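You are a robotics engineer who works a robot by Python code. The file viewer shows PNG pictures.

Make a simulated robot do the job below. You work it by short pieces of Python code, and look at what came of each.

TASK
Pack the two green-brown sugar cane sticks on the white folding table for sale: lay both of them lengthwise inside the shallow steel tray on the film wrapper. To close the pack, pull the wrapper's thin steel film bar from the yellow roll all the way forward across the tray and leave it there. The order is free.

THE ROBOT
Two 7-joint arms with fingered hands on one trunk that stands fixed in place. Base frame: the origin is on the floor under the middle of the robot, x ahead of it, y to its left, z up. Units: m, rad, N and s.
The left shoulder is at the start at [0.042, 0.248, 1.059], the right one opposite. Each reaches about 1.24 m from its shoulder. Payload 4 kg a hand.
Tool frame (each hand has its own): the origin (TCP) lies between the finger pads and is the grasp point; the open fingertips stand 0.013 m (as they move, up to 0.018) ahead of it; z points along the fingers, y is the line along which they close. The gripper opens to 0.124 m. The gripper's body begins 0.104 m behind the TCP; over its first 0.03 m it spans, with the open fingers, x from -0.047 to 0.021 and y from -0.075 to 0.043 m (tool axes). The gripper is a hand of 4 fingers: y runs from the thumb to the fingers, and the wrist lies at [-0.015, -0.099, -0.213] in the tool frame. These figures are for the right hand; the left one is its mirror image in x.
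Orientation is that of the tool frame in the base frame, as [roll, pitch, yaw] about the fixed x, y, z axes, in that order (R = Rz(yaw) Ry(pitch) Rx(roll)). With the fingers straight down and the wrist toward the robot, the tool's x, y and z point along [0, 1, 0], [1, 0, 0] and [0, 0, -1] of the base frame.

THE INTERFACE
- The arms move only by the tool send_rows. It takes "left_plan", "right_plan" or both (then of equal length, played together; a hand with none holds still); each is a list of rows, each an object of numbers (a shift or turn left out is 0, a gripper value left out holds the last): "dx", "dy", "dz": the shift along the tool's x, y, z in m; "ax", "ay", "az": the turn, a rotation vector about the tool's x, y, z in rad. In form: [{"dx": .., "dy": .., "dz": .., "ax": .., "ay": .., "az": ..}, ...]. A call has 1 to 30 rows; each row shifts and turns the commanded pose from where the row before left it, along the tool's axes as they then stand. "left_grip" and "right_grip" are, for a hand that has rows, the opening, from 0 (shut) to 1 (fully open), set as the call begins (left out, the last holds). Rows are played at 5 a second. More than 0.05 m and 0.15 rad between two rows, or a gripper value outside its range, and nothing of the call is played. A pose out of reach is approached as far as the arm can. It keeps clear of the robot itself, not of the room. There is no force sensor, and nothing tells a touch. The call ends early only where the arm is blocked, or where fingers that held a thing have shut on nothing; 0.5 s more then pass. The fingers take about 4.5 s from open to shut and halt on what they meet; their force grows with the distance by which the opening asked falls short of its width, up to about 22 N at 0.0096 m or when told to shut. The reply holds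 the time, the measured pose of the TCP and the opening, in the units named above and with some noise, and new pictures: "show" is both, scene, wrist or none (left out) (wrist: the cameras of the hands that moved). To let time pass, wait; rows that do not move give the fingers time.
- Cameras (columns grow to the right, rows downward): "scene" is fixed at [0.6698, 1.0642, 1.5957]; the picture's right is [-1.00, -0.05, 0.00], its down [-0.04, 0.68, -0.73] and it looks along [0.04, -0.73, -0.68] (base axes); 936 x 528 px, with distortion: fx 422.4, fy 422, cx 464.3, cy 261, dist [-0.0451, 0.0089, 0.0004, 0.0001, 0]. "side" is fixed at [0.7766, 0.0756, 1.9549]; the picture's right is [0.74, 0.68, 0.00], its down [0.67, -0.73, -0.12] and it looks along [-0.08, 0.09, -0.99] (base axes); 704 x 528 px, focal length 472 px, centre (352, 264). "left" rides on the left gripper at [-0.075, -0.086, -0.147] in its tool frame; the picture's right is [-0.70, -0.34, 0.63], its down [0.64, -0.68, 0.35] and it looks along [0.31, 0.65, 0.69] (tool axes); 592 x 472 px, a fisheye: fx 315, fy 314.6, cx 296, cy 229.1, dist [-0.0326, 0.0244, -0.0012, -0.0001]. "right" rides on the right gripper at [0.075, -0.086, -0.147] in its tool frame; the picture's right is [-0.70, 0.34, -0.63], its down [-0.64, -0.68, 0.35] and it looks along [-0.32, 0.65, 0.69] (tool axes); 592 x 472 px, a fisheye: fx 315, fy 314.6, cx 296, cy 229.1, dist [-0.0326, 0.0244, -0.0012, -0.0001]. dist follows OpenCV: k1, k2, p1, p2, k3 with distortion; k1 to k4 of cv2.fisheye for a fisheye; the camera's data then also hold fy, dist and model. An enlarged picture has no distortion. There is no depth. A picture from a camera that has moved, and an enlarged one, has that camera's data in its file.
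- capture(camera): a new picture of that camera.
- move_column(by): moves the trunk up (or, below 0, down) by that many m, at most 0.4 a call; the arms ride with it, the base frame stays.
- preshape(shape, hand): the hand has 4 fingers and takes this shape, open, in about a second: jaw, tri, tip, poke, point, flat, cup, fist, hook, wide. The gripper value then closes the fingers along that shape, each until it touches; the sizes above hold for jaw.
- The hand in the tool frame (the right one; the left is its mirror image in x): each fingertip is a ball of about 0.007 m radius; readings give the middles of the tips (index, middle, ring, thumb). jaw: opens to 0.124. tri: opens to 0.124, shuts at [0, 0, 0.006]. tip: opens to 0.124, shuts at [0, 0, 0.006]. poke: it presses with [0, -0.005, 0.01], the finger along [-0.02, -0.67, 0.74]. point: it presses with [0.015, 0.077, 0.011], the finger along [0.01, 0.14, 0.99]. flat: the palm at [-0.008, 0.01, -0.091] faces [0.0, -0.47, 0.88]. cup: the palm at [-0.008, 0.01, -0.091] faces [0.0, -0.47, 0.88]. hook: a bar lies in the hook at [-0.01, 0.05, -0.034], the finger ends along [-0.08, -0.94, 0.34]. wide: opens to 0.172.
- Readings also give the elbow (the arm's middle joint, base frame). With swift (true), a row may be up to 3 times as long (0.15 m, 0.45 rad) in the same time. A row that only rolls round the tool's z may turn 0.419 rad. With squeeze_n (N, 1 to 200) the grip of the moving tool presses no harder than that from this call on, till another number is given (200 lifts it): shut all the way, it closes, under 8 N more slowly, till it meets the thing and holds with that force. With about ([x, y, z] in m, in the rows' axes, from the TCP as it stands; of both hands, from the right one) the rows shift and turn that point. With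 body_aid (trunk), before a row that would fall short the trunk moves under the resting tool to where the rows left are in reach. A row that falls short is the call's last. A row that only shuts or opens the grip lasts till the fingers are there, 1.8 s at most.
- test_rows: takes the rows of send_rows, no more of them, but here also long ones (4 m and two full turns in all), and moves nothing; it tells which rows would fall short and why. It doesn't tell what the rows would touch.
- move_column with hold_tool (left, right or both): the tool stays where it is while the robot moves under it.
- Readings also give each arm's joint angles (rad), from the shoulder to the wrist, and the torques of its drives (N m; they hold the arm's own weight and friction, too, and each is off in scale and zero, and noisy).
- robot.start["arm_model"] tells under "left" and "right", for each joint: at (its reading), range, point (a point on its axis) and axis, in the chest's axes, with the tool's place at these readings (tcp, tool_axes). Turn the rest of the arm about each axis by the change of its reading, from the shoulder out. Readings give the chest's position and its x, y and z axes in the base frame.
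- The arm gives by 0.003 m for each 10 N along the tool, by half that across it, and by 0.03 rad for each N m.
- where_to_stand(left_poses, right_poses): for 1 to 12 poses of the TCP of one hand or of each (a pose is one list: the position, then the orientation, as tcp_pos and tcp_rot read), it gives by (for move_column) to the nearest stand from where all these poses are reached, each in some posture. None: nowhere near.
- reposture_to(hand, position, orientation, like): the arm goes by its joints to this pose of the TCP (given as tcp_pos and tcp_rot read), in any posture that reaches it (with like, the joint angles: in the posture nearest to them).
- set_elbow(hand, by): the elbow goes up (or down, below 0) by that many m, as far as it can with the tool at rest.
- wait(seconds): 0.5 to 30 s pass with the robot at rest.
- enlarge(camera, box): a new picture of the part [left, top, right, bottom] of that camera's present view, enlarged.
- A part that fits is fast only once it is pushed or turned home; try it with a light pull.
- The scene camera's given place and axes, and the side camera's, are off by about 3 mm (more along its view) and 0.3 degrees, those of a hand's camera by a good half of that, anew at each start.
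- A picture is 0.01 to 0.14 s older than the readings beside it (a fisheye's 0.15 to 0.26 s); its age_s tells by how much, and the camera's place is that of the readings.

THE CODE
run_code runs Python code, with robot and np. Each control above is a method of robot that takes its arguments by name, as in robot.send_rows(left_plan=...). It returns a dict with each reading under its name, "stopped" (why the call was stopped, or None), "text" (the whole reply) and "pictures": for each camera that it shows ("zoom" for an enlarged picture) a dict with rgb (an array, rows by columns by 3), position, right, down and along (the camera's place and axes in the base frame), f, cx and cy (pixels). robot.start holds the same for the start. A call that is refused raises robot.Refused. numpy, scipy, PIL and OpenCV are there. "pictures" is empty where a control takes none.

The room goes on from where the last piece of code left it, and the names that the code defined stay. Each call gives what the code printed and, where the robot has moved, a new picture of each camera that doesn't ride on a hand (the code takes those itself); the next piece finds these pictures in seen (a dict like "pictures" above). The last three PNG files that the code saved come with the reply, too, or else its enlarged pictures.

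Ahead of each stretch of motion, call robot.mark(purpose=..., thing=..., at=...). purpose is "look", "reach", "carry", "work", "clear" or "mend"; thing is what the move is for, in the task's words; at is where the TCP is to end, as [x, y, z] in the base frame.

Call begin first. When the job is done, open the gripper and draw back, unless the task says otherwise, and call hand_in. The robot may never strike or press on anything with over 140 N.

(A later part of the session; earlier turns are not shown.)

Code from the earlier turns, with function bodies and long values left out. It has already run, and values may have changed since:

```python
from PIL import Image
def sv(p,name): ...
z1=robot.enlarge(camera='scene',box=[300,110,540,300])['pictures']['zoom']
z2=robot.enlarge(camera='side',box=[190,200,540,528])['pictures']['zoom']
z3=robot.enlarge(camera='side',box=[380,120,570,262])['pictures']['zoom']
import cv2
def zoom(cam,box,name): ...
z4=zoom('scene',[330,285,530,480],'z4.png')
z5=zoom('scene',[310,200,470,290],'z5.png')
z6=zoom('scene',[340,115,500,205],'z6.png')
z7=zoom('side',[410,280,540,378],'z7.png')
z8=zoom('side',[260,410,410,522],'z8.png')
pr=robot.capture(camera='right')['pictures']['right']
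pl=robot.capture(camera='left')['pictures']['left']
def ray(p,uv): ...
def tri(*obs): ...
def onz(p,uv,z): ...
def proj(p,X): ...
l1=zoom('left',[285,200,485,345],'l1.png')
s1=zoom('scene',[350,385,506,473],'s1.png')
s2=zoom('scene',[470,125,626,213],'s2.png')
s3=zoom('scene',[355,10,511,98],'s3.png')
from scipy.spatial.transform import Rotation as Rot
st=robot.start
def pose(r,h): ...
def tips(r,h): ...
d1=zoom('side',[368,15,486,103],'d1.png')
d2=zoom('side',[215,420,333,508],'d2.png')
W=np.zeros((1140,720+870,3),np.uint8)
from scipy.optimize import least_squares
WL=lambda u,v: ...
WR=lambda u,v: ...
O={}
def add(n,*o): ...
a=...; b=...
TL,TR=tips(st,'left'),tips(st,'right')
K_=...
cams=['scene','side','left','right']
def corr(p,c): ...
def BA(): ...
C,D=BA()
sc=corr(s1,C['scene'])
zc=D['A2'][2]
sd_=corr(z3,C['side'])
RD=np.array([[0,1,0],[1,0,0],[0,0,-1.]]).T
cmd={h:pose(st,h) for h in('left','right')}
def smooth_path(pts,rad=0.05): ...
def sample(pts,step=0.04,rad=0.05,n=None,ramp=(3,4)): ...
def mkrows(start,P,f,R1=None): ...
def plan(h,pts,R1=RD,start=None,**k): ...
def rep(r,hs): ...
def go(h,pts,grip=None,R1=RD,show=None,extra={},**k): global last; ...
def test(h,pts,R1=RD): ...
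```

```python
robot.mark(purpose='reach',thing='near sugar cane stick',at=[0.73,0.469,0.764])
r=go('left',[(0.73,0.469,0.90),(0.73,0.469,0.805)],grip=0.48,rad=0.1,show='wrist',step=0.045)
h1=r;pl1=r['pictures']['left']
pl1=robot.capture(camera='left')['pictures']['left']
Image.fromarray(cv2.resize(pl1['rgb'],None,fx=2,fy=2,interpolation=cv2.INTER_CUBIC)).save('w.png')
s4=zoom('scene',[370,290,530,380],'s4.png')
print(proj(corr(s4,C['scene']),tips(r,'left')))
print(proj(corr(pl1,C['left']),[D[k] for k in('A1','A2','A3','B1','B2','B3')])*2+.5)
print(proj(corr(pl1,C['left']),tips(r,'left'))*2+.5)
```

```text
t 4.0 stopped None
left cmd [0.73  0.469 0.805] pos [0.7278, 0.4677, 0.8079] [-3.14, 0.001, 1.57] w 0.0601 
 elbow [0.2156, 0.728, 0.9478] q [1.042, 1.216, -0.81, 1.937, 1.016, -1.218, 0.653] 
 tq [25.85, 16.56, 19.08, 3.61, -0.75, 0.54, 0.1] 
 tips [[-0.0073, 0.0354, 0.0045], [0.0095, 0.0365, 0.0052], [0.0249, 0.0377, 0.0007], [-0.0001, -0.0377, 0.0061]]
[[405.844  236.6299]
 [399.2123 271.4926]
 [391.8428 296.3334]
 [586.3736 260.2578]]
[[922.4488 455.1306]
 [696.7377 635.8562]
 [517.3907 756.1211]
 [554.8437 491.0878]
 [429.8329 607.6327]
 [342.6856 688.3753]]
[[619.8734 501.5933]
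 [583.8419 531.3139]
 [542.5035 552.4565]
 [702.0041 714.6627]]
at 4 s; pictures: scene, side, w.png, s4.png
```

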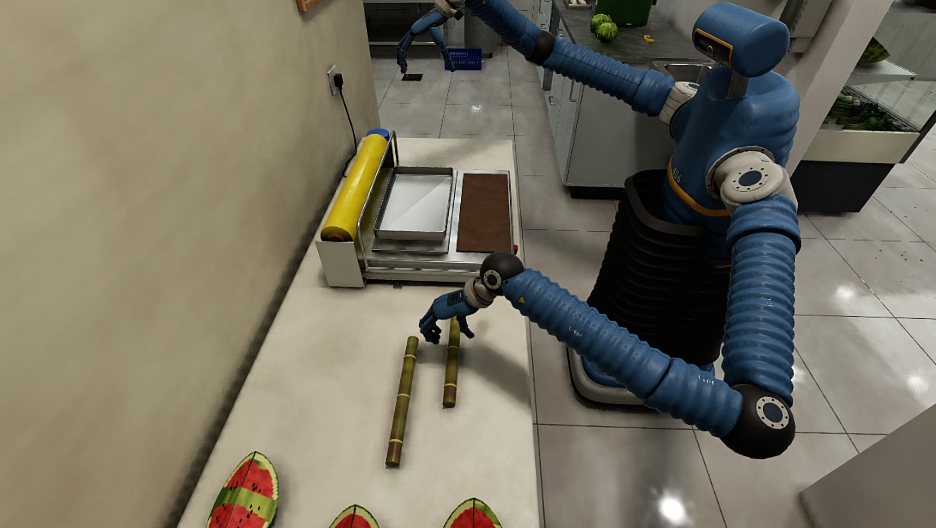

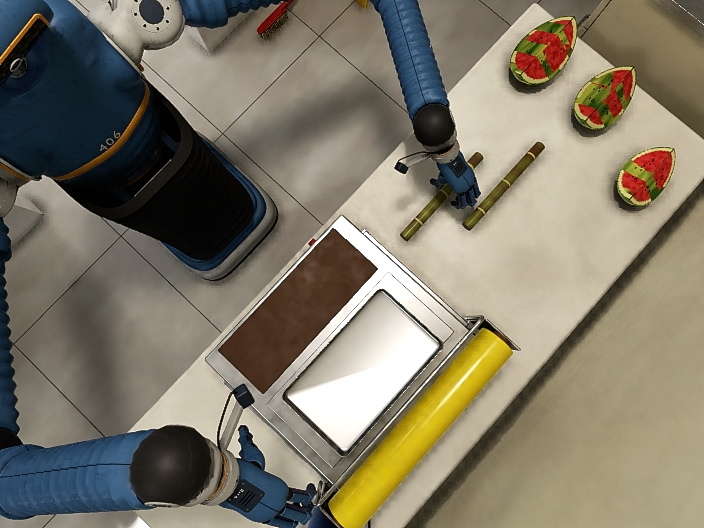

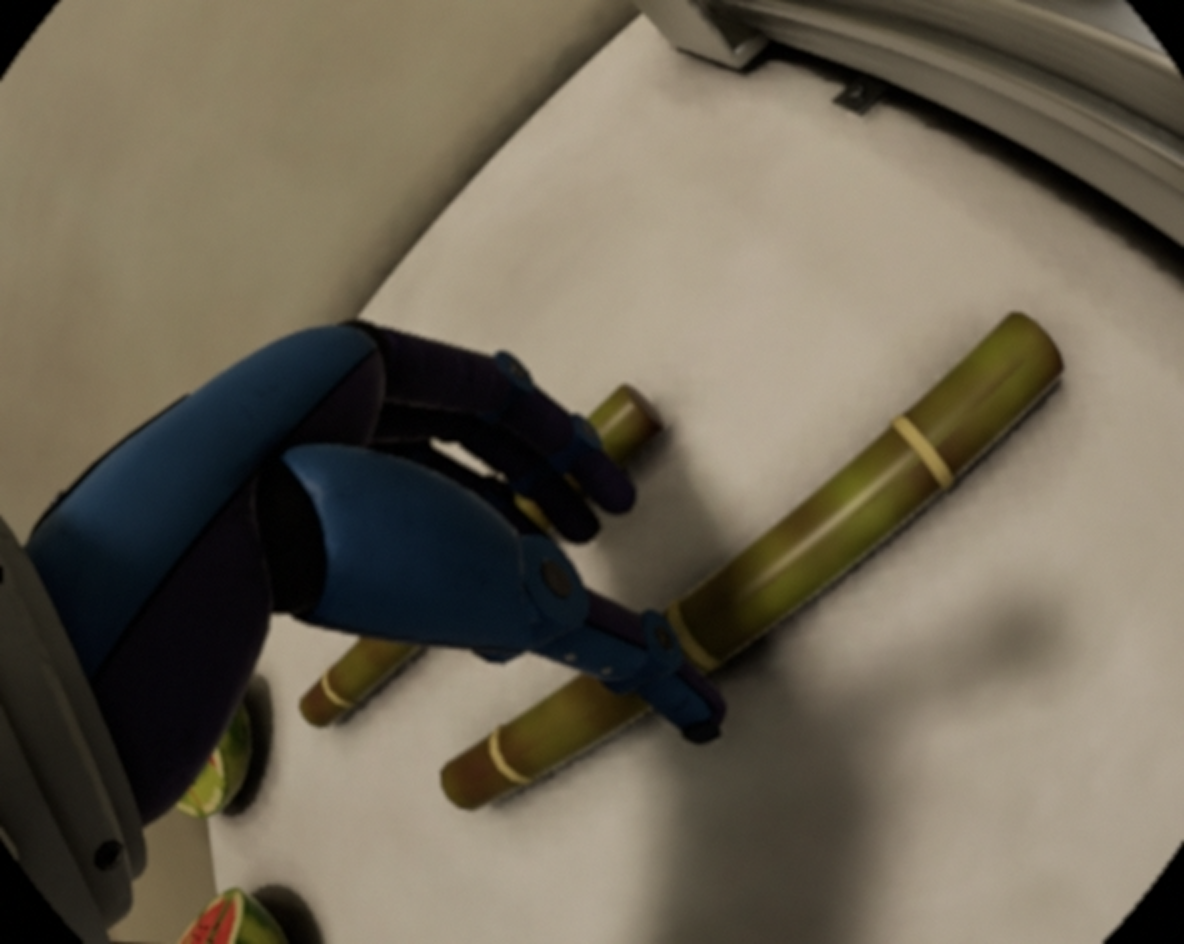

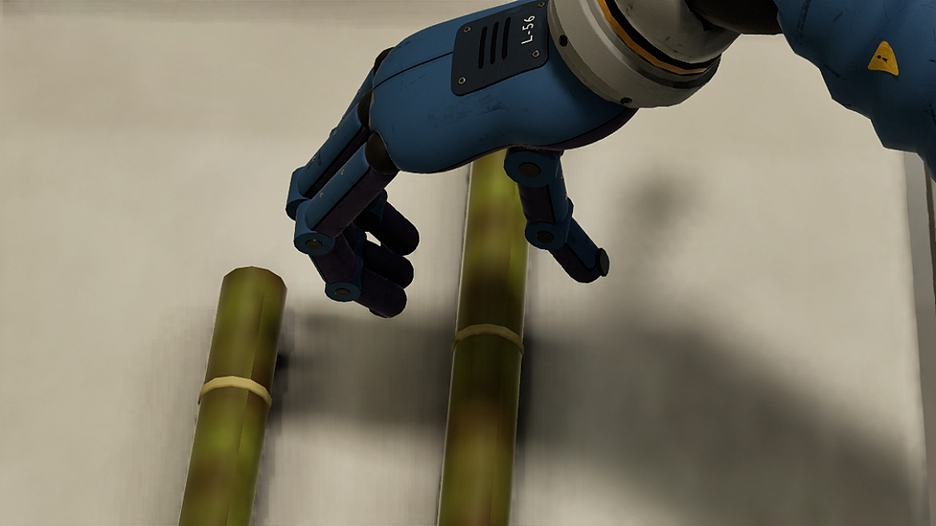

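```python
H=lambda u,v:((u-.5)/2,(v-.5)/2)
add('A1',('left',pl1,H(922,454),1));add('A2',('left',pl1,H(693,637),1));add('A3',('left',pl1,H(513,756),1));add('B3',('left',pl1,H(338,689),1));add('bolt2',('left',pl1,H(859,95),1.5))
rr=[robot.capture(camera='left') for i in range(4)]
print(rr[0].keys())
for q in rr: print(q.get('left_tcp_pos'),q['pictures']['left']['position'])
print(h1['pictures']['left']['position'],pl1['position'])
C,D=BA()
pc=corr(pl1,C['left'])
print(onz(pc,H(1037,343),D['A1'][2]),onz(pc,H(460,786),D['A1'][2]))
```

```text
dict_keys(['stopped', 'text', 'taken', 'pictures'])
None [0.6433 0.3931 0.9553]
None [0.6433 0.3931 0.9553]
None [0.6433 0.3931 0.9553]
None [0.6433 0.3931 0.9553]
[0.6433 0.3931 0.9553] [0.6433 0.3931 0.9553]
cost 48.77992820846931 110
scene [-0.0006  0.0016  0.0011  0.0011 -0.0023  0.0046]
side [ 0.0011  0.0021 -0.0015  0.0026 -0.0025 -0.0017]
left [ 0.0005  0.0004  0.0042  0.0003 -0.0011  0.0012]
right [ 0.0006 -0.0003  0.0004  0.0006  0.0009  0.0002]
A1 [0.7293 0.3769 0.759 ] [0.001  0.0009 0.0015]
A2 [0.7298 0.4776 0.7589] [0.001  0.001  0.0015]
A3 [0.7296 0.5775 0.759 ] [0.001  0.0011 0.0015]
B1 [0.8292 0.5074 0.759 ] [0.0012 0.0011 0.0015]
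B2 [0.8291 0.6077 0.7588] [0.0012 0.0012 0.0015]
B3 [0.8293 0.7085 0.7589] [0.0012 0.0013 0.0015]
plate1 [0.9914 0.2769 0.9107] [0.0012 0.0013 0.002 ]
plate2 [1.0888 0.2767 0.9102] [0.0014 0.0012 0.0019]
barL [0.9738 0.2634 0.9552] [0.0014 0.0013 0.0019]
barR [ 0.9743 -0.2428  0.9548] [0.0014 0.0017 0.002 ]
pf1 [0.9684 0.2183 0.8375] [0.0012 0.0011 0.0016]
pf2 [0.7614 0.2165 0.8374] [0.0011 0.0013 0.0017]
pf3 [ 0.9691 -0.1982  0.8375] [0.0015 0.0015 0.0018]
pf4 [ 0.7614 -0.1974  0.8374] [0.0016 0.0016 0.0018]
br1 [0.5922 0.2087 0.8332] [0.0012 0.0013 0.0019]
br2 [0.738  0.2082 0.8332] [0.0012 0.0013 0.0019]
br3 [ 0.7395 -0.1874  0.8332] [0.0012 0.0014 0.0019]
tr1 [0.9653 0.1744 0.8726] [0.0016 0.0016 0.0019]
tr2 [0.7752 0.1747 0.8727] [0.0017 0.002  0.0019]
tr3 [ 0.9648 -0.1548  0.8726] [0.0018 0.0019 0.0019]
tr4 [ 0.7739 -0.1532  0.8728] [0.0016 0.0019 0.0019]
bolt1 [0.6507 0.2609 0.7445] [0.0017 0.0028 0.0045]
bolt2 [0.9004 0.2609 0.7459] [0.0019 0.002  0.0026]
[0.7295 0.321  0.759 ] [0.7307 0.6171 0.759 ]
at 4 s; pictures: none, as the robot has not moved
```

```python
robot.mark(purpose='reach',thing='near sugar cane stick',at=[0.73,0.469,0.7605])
r=go('left',[(0.7303,0.469,0.7605)],step=0.022,ramp=(1.5,2.5))
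```

```text
t 5.3 stopped None
left cmd [0.7303 0.469  0.7605] pos [0.731, 0.4667, 0.7625] [-3.14, 0.001, 1.57] w 0.0601 
 elbow [0.2141, 0.723, 0.9345] q [0.983, 1.21, -0.827, 1.923, 0.967, -1.155, 0.668] 
 tq [25.81, 16.76, 19.46, 4.9, -0.63, 0.57, 0.02] 
 tips [[-0.0073, 0.0354, 0.0045], [0.0095, 0.0365, 0.0052], [0.0249, 0.0377, 0.0007], [-0.0001, -0.0377, 0.0061]]
at 5 s; pictures: scene, side
```

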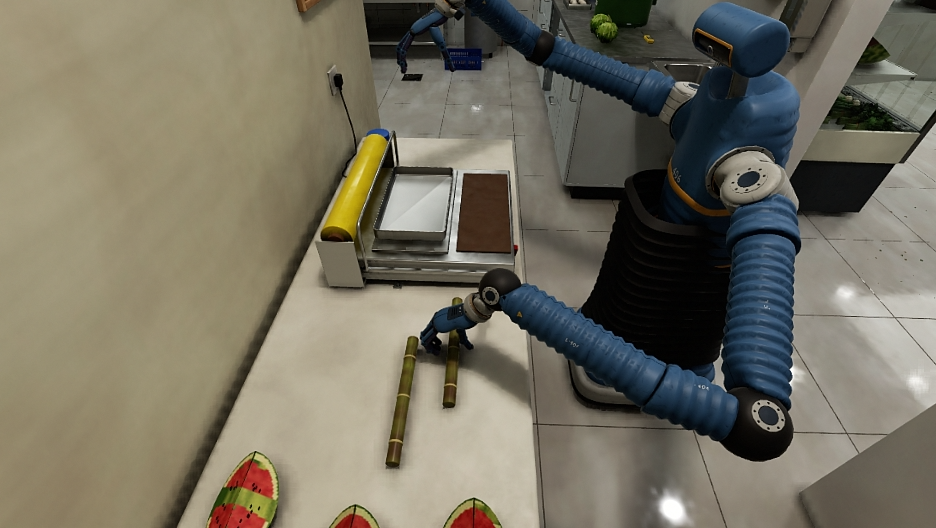

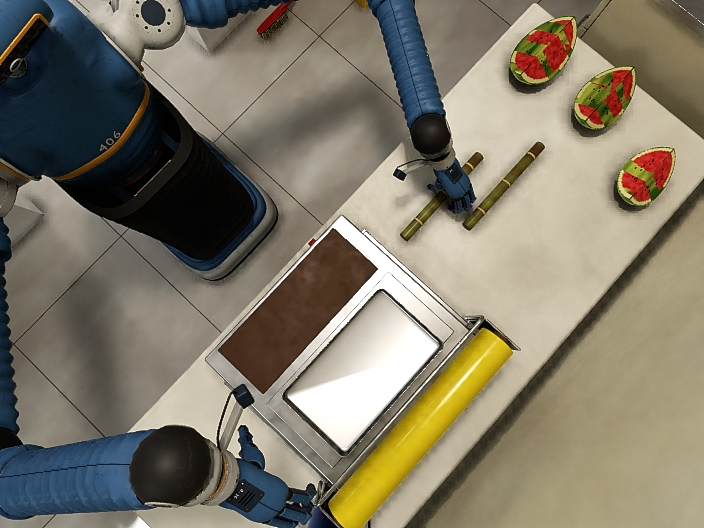

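```python
r=go('left',[(0.7298,0.4705,0.7585)],grip=0.0,n=8,ramp=(0.1,8))
s4=zoom('scene',[370,290,530,410],'s4.png')
p_=robot.capture(camera='left')['pictures']['left'];pgA=p_
Image.fromarray(cv2.resize(p_['rgb'],None,fx=2,fy=2,interpolation=cv2.INTER_CUBIC)).save('w.png')
gA=r
```

```text
t 8.5 stopped None
left cmd [0.7298 0.4705 0.7585] pos [0.7306, 0.4698, 0.7627] [-3.14, 0.004, 1.569] w 0.0227 
 elbow [0.2097, 0.7249, 0.9362] q [0.981, 1.211, -0.826, 1.922, 0.97, -1.152, 0.665] 
 tq [23.56, 18.28, 17.58, 3.25, -0.87, 0.21, -0.03] 
 tips [[-0.0075, 0.02, 0.0052], [0.0095, 0.0198, 0.0049], [0.0259, 0.0184, 0.0006], [0.0001, -0.0148, 0.0074]]
at 9 s; pictures: scene, side, s4.png, w.png
```

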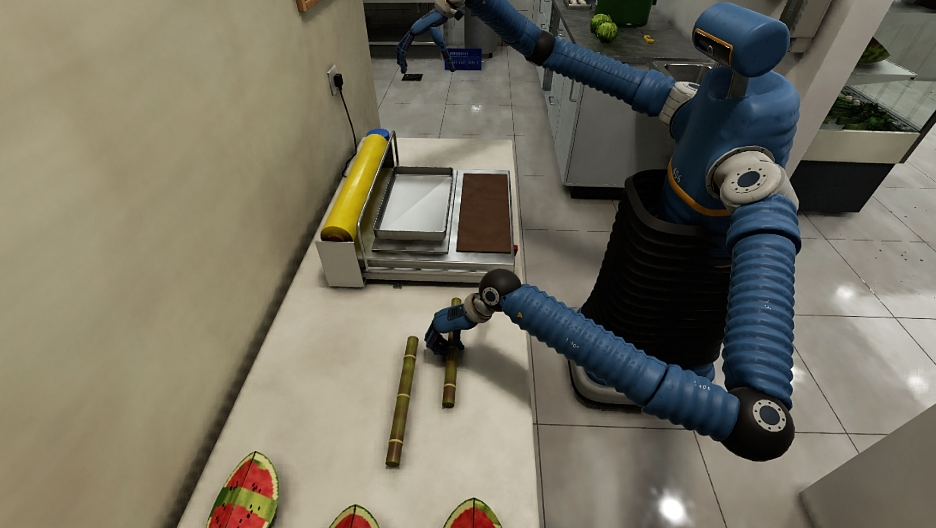

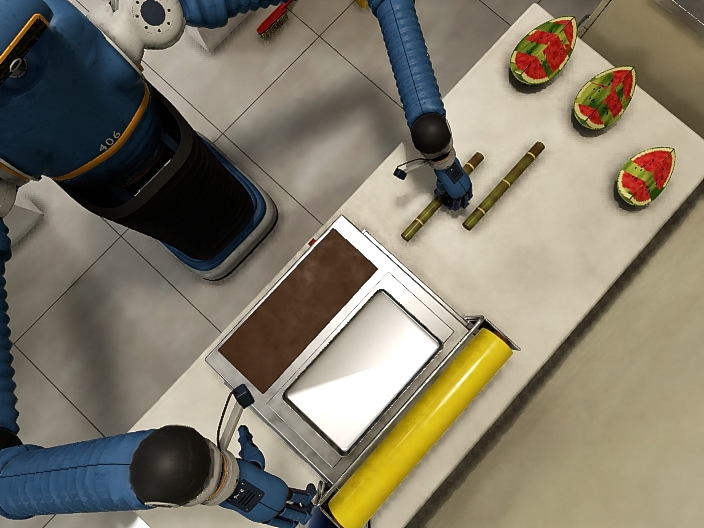

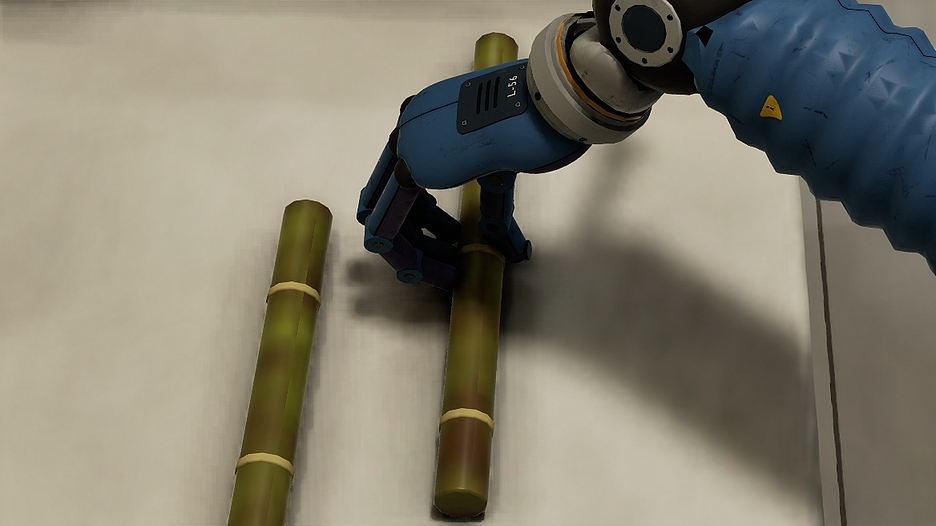

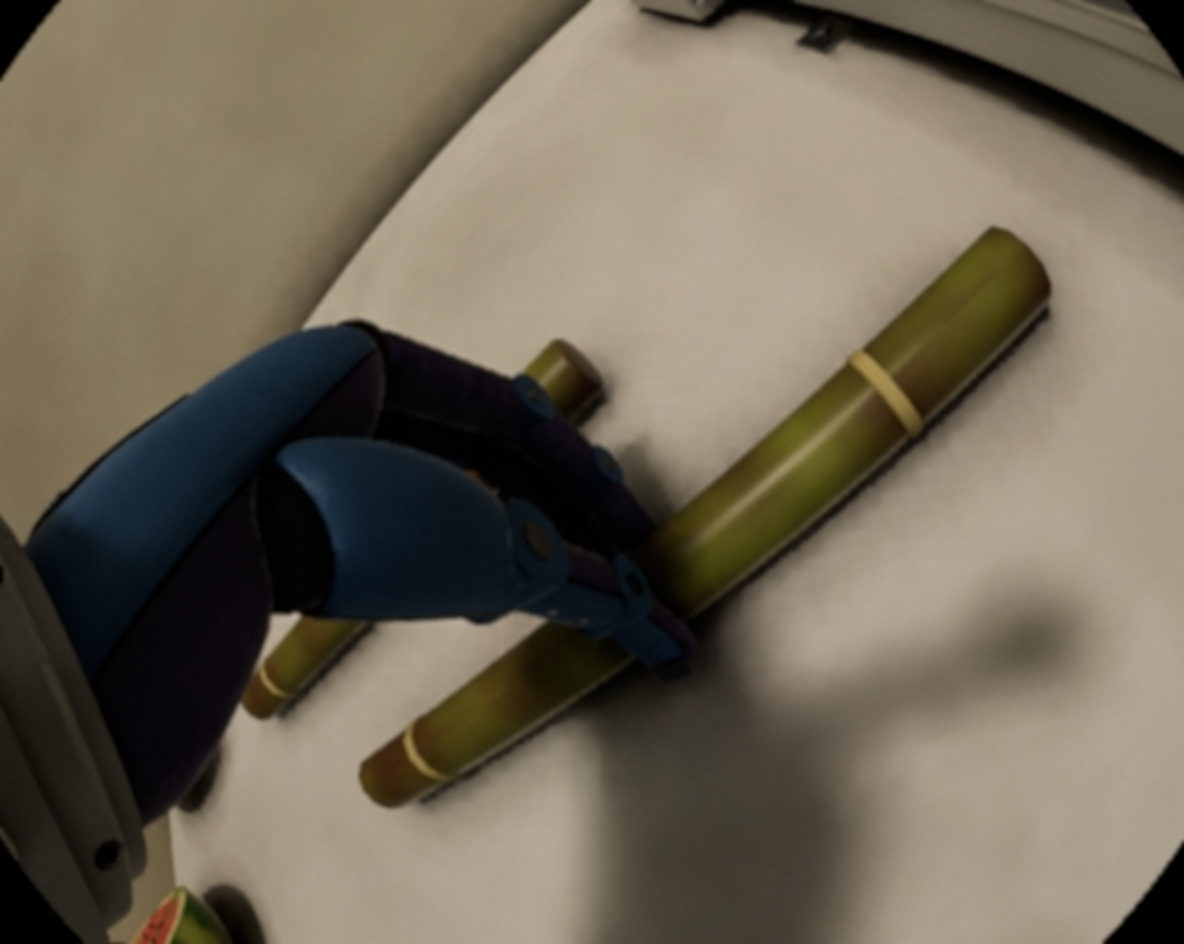

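```python
robot.mark(purpose='carry',thing='near sugar cane stick',at=[0.822,0.010,0.860])
r=go('left',[(0.731,0.468,0.85)],step=0.03,ramp=(2.5,2))
def wr(h,name='w.png'):
    p_=robot.capture(camera=h)['pictures'][h]
    Image.fromarray(cv2.resize(p_['rgb'],None,fx=2,fy=2,interpolation=cv2.INTER_CUBIC)).save(name);return p_
s4=zoom('scene',[370,250,530,400],'s4.png');p_=wr('left')
```

```text
t 10.2 stopped None
left cmd [0.731 0.468 0.85 ] pos [0.7313, 0.467, 0.8508] [-3.138, 0.002, 1.571] w 0.0225 
 elbow [0.2251, 0.7255, 0.9532] q [1.086, 1.203, -0.766, 1.934, 1.056, -1.297, 0.627] 
 tq [27.36, 15.62, 20.15, 4.23, -0.72, 0.72, 0.22] 
 tips [[-0.0075, 0.02, 0.0052], [0.0095, 0.0198, 0.0049], [0.0262, 0.0178, 0.0006], [0.0001, -0.0148, 0.0074]]
at 10 s; pictures: scene, side, s4.png, w.png
```

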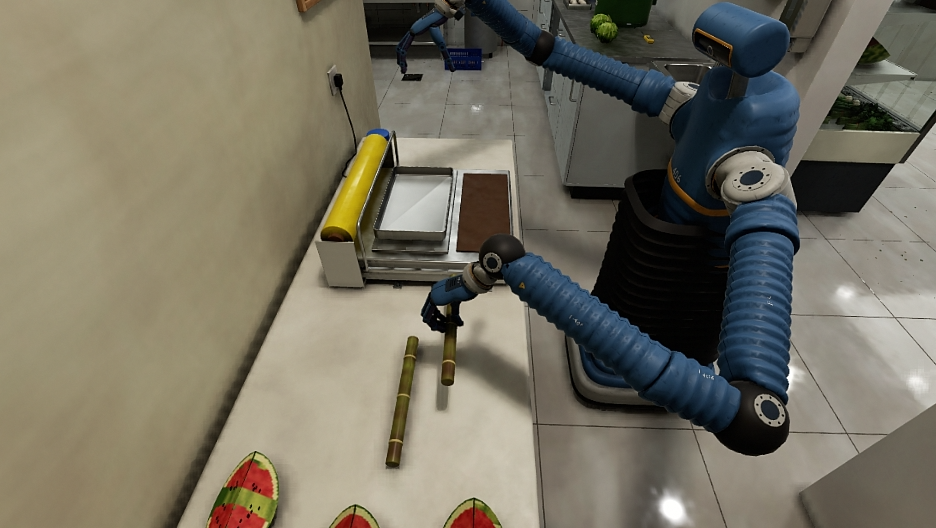

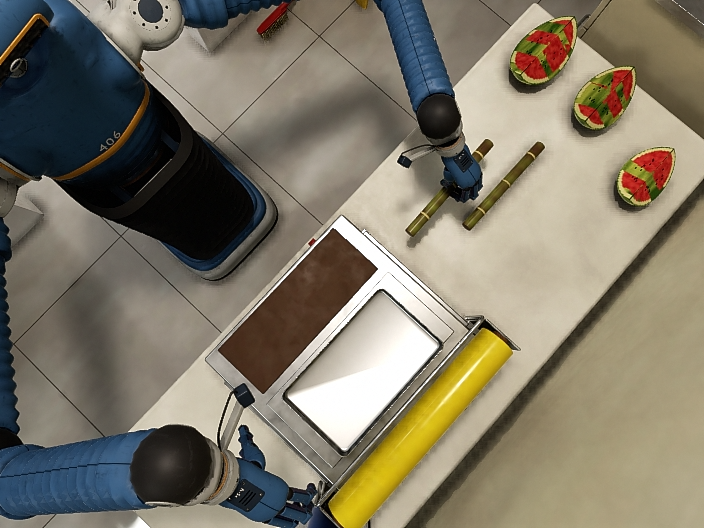

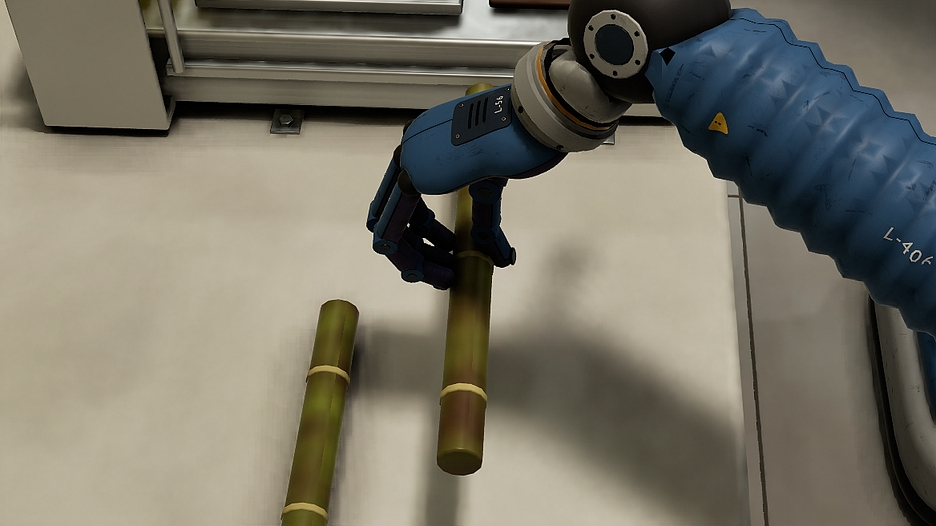

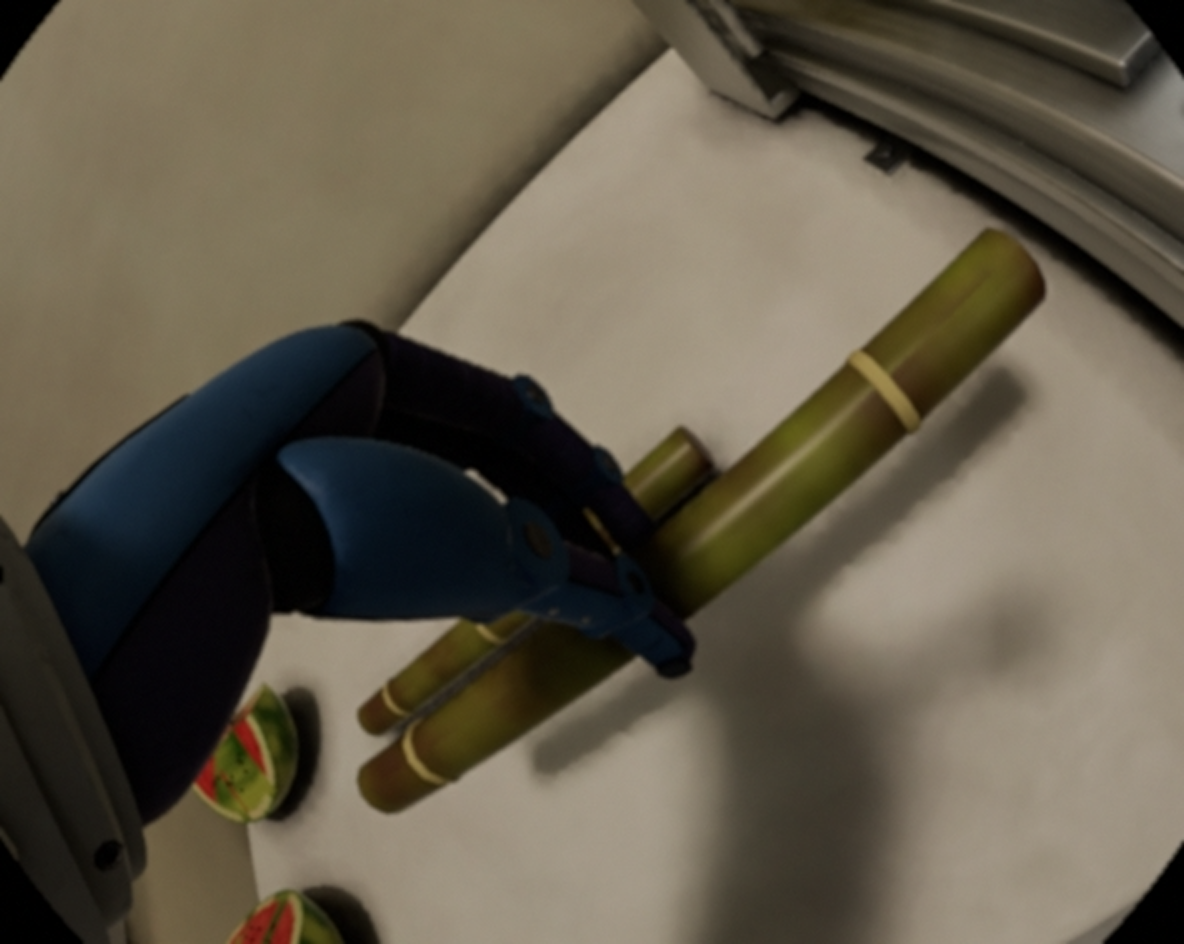

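```python
robot.mark(purpose='carry',thing='near sugar cane stick',at=[0.822,0.010,0.858])
r=go('left',[(0.742,0.43,0.93),(0.820,0.03,0.93),(0.822,0.010,0.90)],step=0.04,rad=0.06,ramp=(3,5))
s4=zoom('scene',[340,140,520,270],'s4.png');d4=zoom('side',[260,275,470,465],'d4.png');p_=wr('left')
```

```text
t 14.8 stopped None
left cmd [0.822 0.01  0.9  ] pos [0.8204, 0.0099, 0.9032] [3.137, -0.002, 1.572] w 0.0225 
 elbow [0.5193, 0.4199, 0.928] q [1.421, 0.396, -1.038, 1.716, 0.721, -1.698, 1.016] 
 tq [42.66, -1.04, 18.67, 5.97, -1.13, 0.63, 0.11] 
 tips [[-0.0075, 0.02, 0.0052], [0.0095, 0.0198, 0.0049], [0.0262, 0.0178, 0.0006], [0.0001, -0.0148, 0.0074]]
at 15 s; pictures: scene, side, s4.png, d4.png, w.png
```

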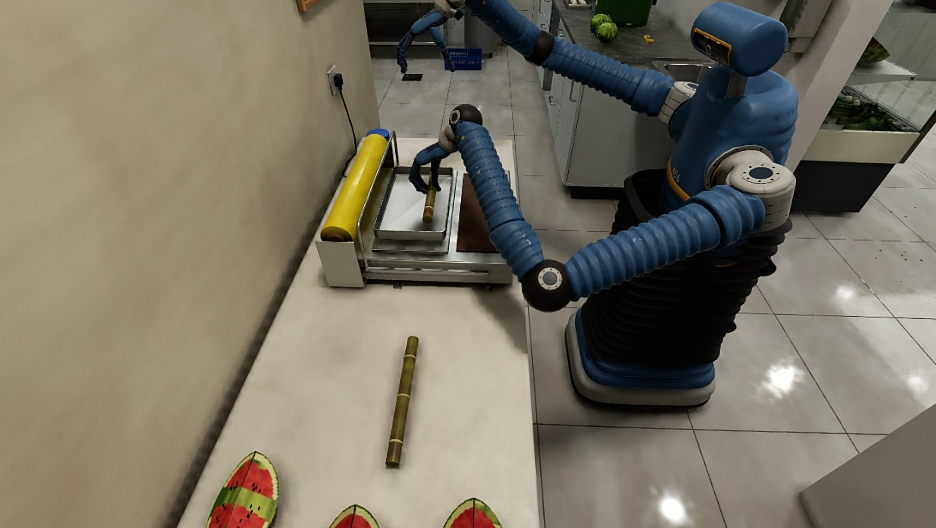

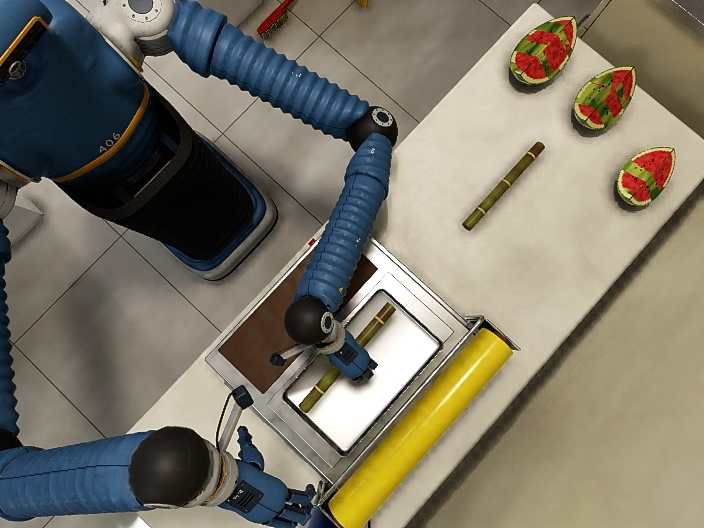

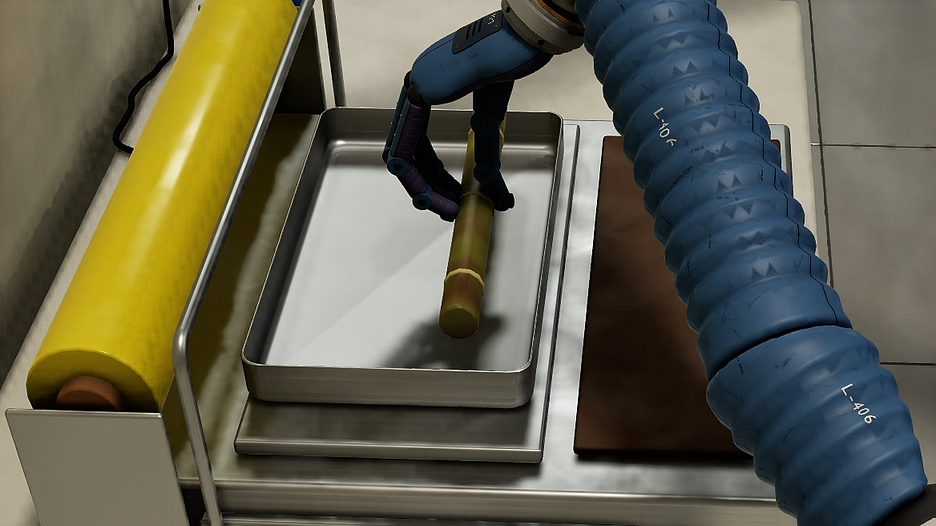

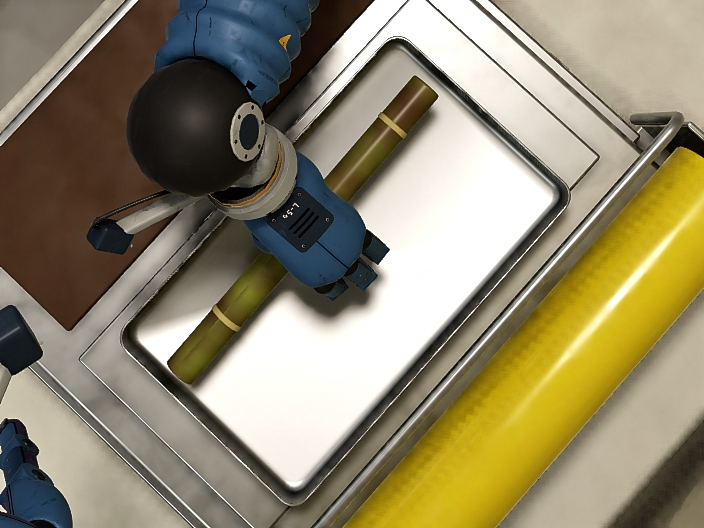

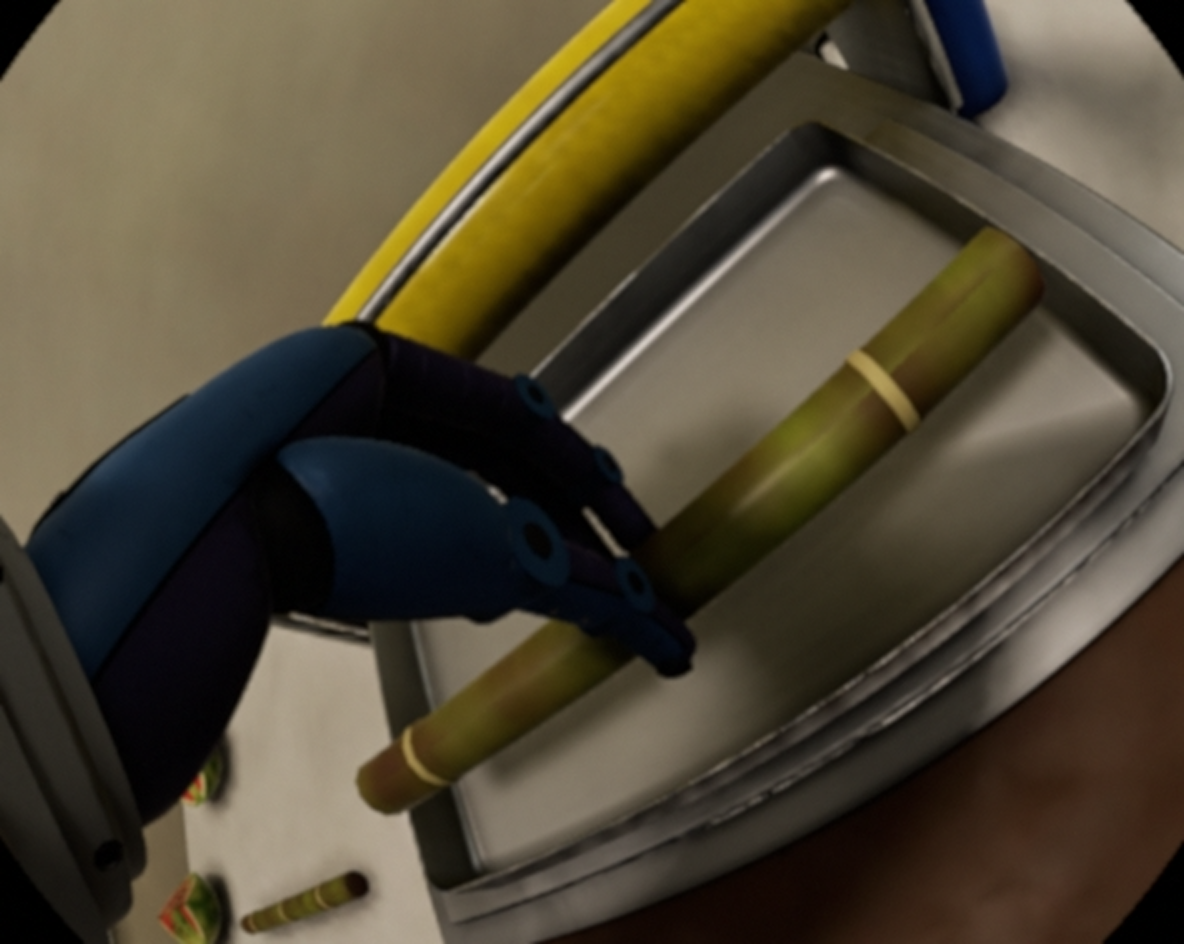

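```python
S,Dn,P=corr(s4,C['scene']),corr(d4,C['side']),corr(p_,C['left'])
print(tri((S,(459,322)),(Dn,(426,87))),tri((S,(464,279)),(Dn,(393,126)),(P,H(427,754))),tri((Dn,(226,318)),(P,H(885,392))))
print(onz(Dn,(179,372),0.9),onz(Dn,(426,87),0.9))
print('tray',[onz(P,H(*u),0.8727) for u in [(812,123),(1168,365),(440,888)]])
print('floor corner',tri((P,H(826,178)),(corr(z8,C['side']),(395,185))))
```

```text
(array([0.8192, 0.1579, 0.8976]), [0.0001, 0.0001]) (array([0.8203, 0.1164, 0.9027]), [0.0004, 0.0005, 0.0003]) (array([ 0.8253, -0.0827,  0.8952]), [0.0008, 0.0008])
[ 0.8263 -0.1377  0.9   ] [0.8192 0.1578 0.9   ]
tray [array([ 0.9612, -0.1534,  0.8727]), array([ 0.7795, -0.1543,  0.8727]), array([0.7764, 0.1702, 0.8727])]
floor corner (array([ 0.959 , -0.1468,  0.8445]), [0.0028, 0.0028])
at 15 s; pictures: none, as the robot has not moved
```

```python
RA=Rot.from_euler('z',-0.022).as_matrix()@RD
r=go('left',[(0.822,0.0105,0.8565)],R1=RA,step=0.016,ramp=(1.5,3.5))
s4=zoom('scene',[360,160,500,250],'s4.png');p_=wr('left')
```

```text
t 16.2 stopped None
left cmd [0.822  0.0105 0.8565] pos [0.8197, 0.0107, 0.8627] [3.137, 0.001, 1.553] w 0.0227 
 elbow [0.5099, 0.4286, 0.9079] q [1.379, 0.412, -1.065, 1.723, 0.695, -1.646, 1.014] 
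 tq [36.61, -0.21, 14.03, 3.98, -0.37, 0.04, -0.14] 
 tips [[-0.0075, 0.02, 0.0052], [0.0095, 0.0198, 0.0049], [0.0262, 0.0178, 0.0006], [0.0001, -0.0148, 0.0074]]
at 16 s; pictures: scene, side, s4.png, w.png
```

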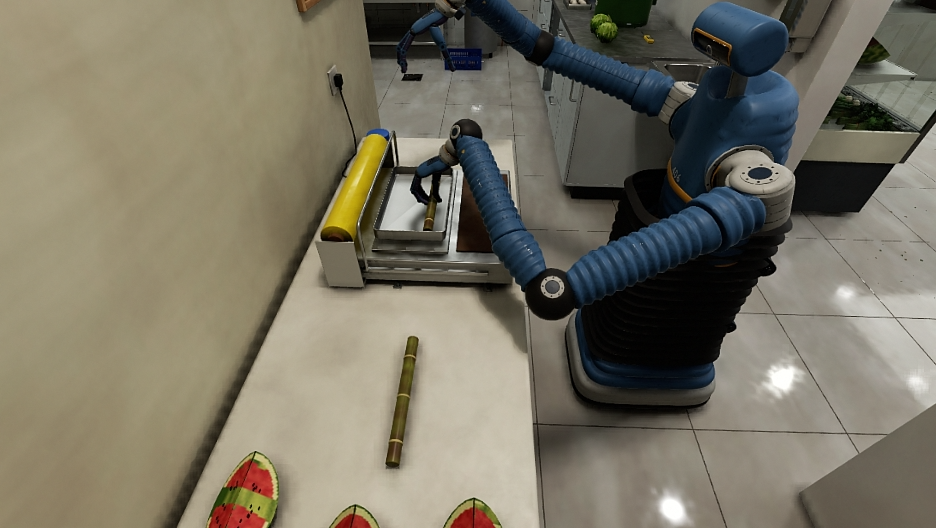

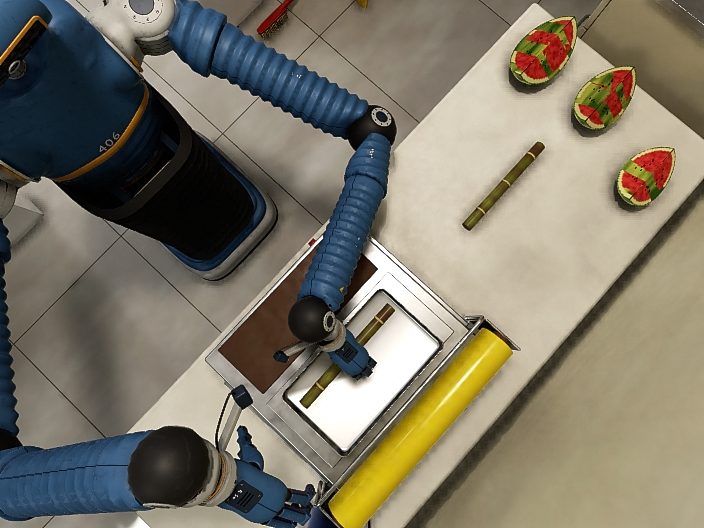

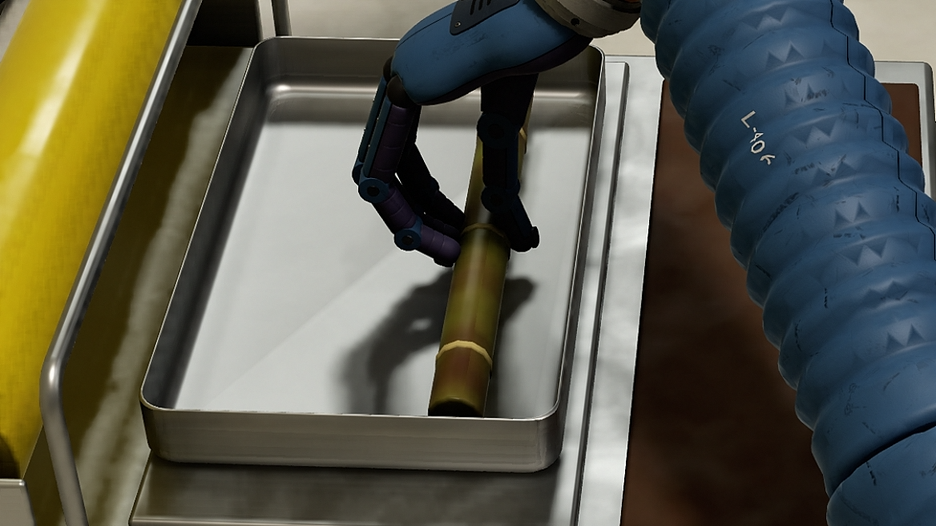

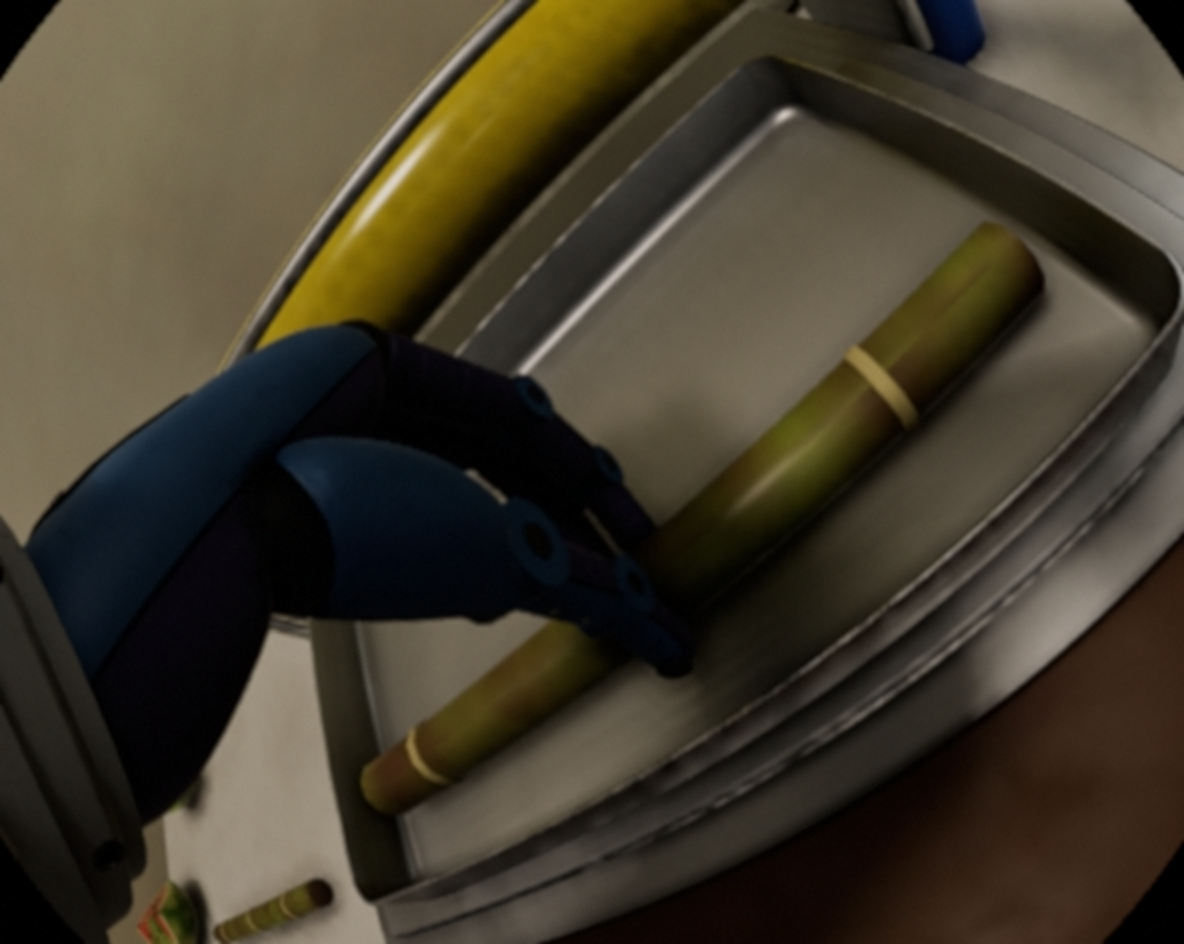

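```python
robot.mark(purpose='clear',thing='near sugar cane stick',at=[0.822,0.0105,0.861])
r=go('left',[(0.822,0.0105,0.860)],R1=RA,grip=0.40,n=5,ramp=(0.1,5))
if r['left_grip_width']>0.04 and r['stopped'] is None:
    robot.mark(purpose='reach',thing='far sugar cane stick',at=[0.828,0.600,0.762])
    r=go('left',[(0.822,0.0105,0.935),(0.824,0.30,0.935),(0.828,0.600,0.87),(0.828,0.600,0.80)],step=0.045,rad=0.07,ramp=(3,4))
s4=zoom('scene',[330,330,500,475],'s4.png');d4=zoom('side',[260,275,470,465],'d4.png');p_=wr('left')
print(proj(corr(p_,C['left']),[D[k] for k in('B1','B2','B3')])*2+.5)
```

```text
t 17.7 stopped None
left cmd [0.822  0.0105 0.86  ] pos [0.8209, 0.0096, 0.8636] [-3.141, 0.0, 1.554] w 0.0496 
 elbow [0.5111, 0.4267, 0.9089] q [1.381, 0.41, -1.065, 1.721, 0.696, -1.646, 1.012] 
 tq [41.81, -0.15, 17.98, 6.0, -0.87, 0.44, 0.02] 
 tips [[-0.0072, 0.0318, 0.0044], [0.0098, 0.0312, 0.005], [0.0258, 0.0333, -0.0004], [0.0005, -0.0335, 0.0072]]
t 22.9 stopped None
left cmd [0.828 0.6   0.8  ] pos [0.8277, 0.5993, 0.8027] [-3.141, 0.006, 1.569] w 0.0494 
 elbow [0.2561, 0.7064, 0.9381] q [1.114, 1.124, -0.784, 1.525, 1.129, -1.145, 0.291] 
 tq [30.67, 15.99, 19.06, 5.57, -0.34, 0.61, 0.1] 
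 tips [[-0.0072, 0.0318, 0.0044], [0.0098, 0.0312, 0.005], [0.0258, 0.0333, -0.0004], [0.0005, -0.0335, 0.0072]]
[[921.3394 447.0177]
 [691.6052 634.3238]
 [507.6621 756.9306]]
at 23 s; pictures: scene, side, s4.png, d4.png, w.png
```

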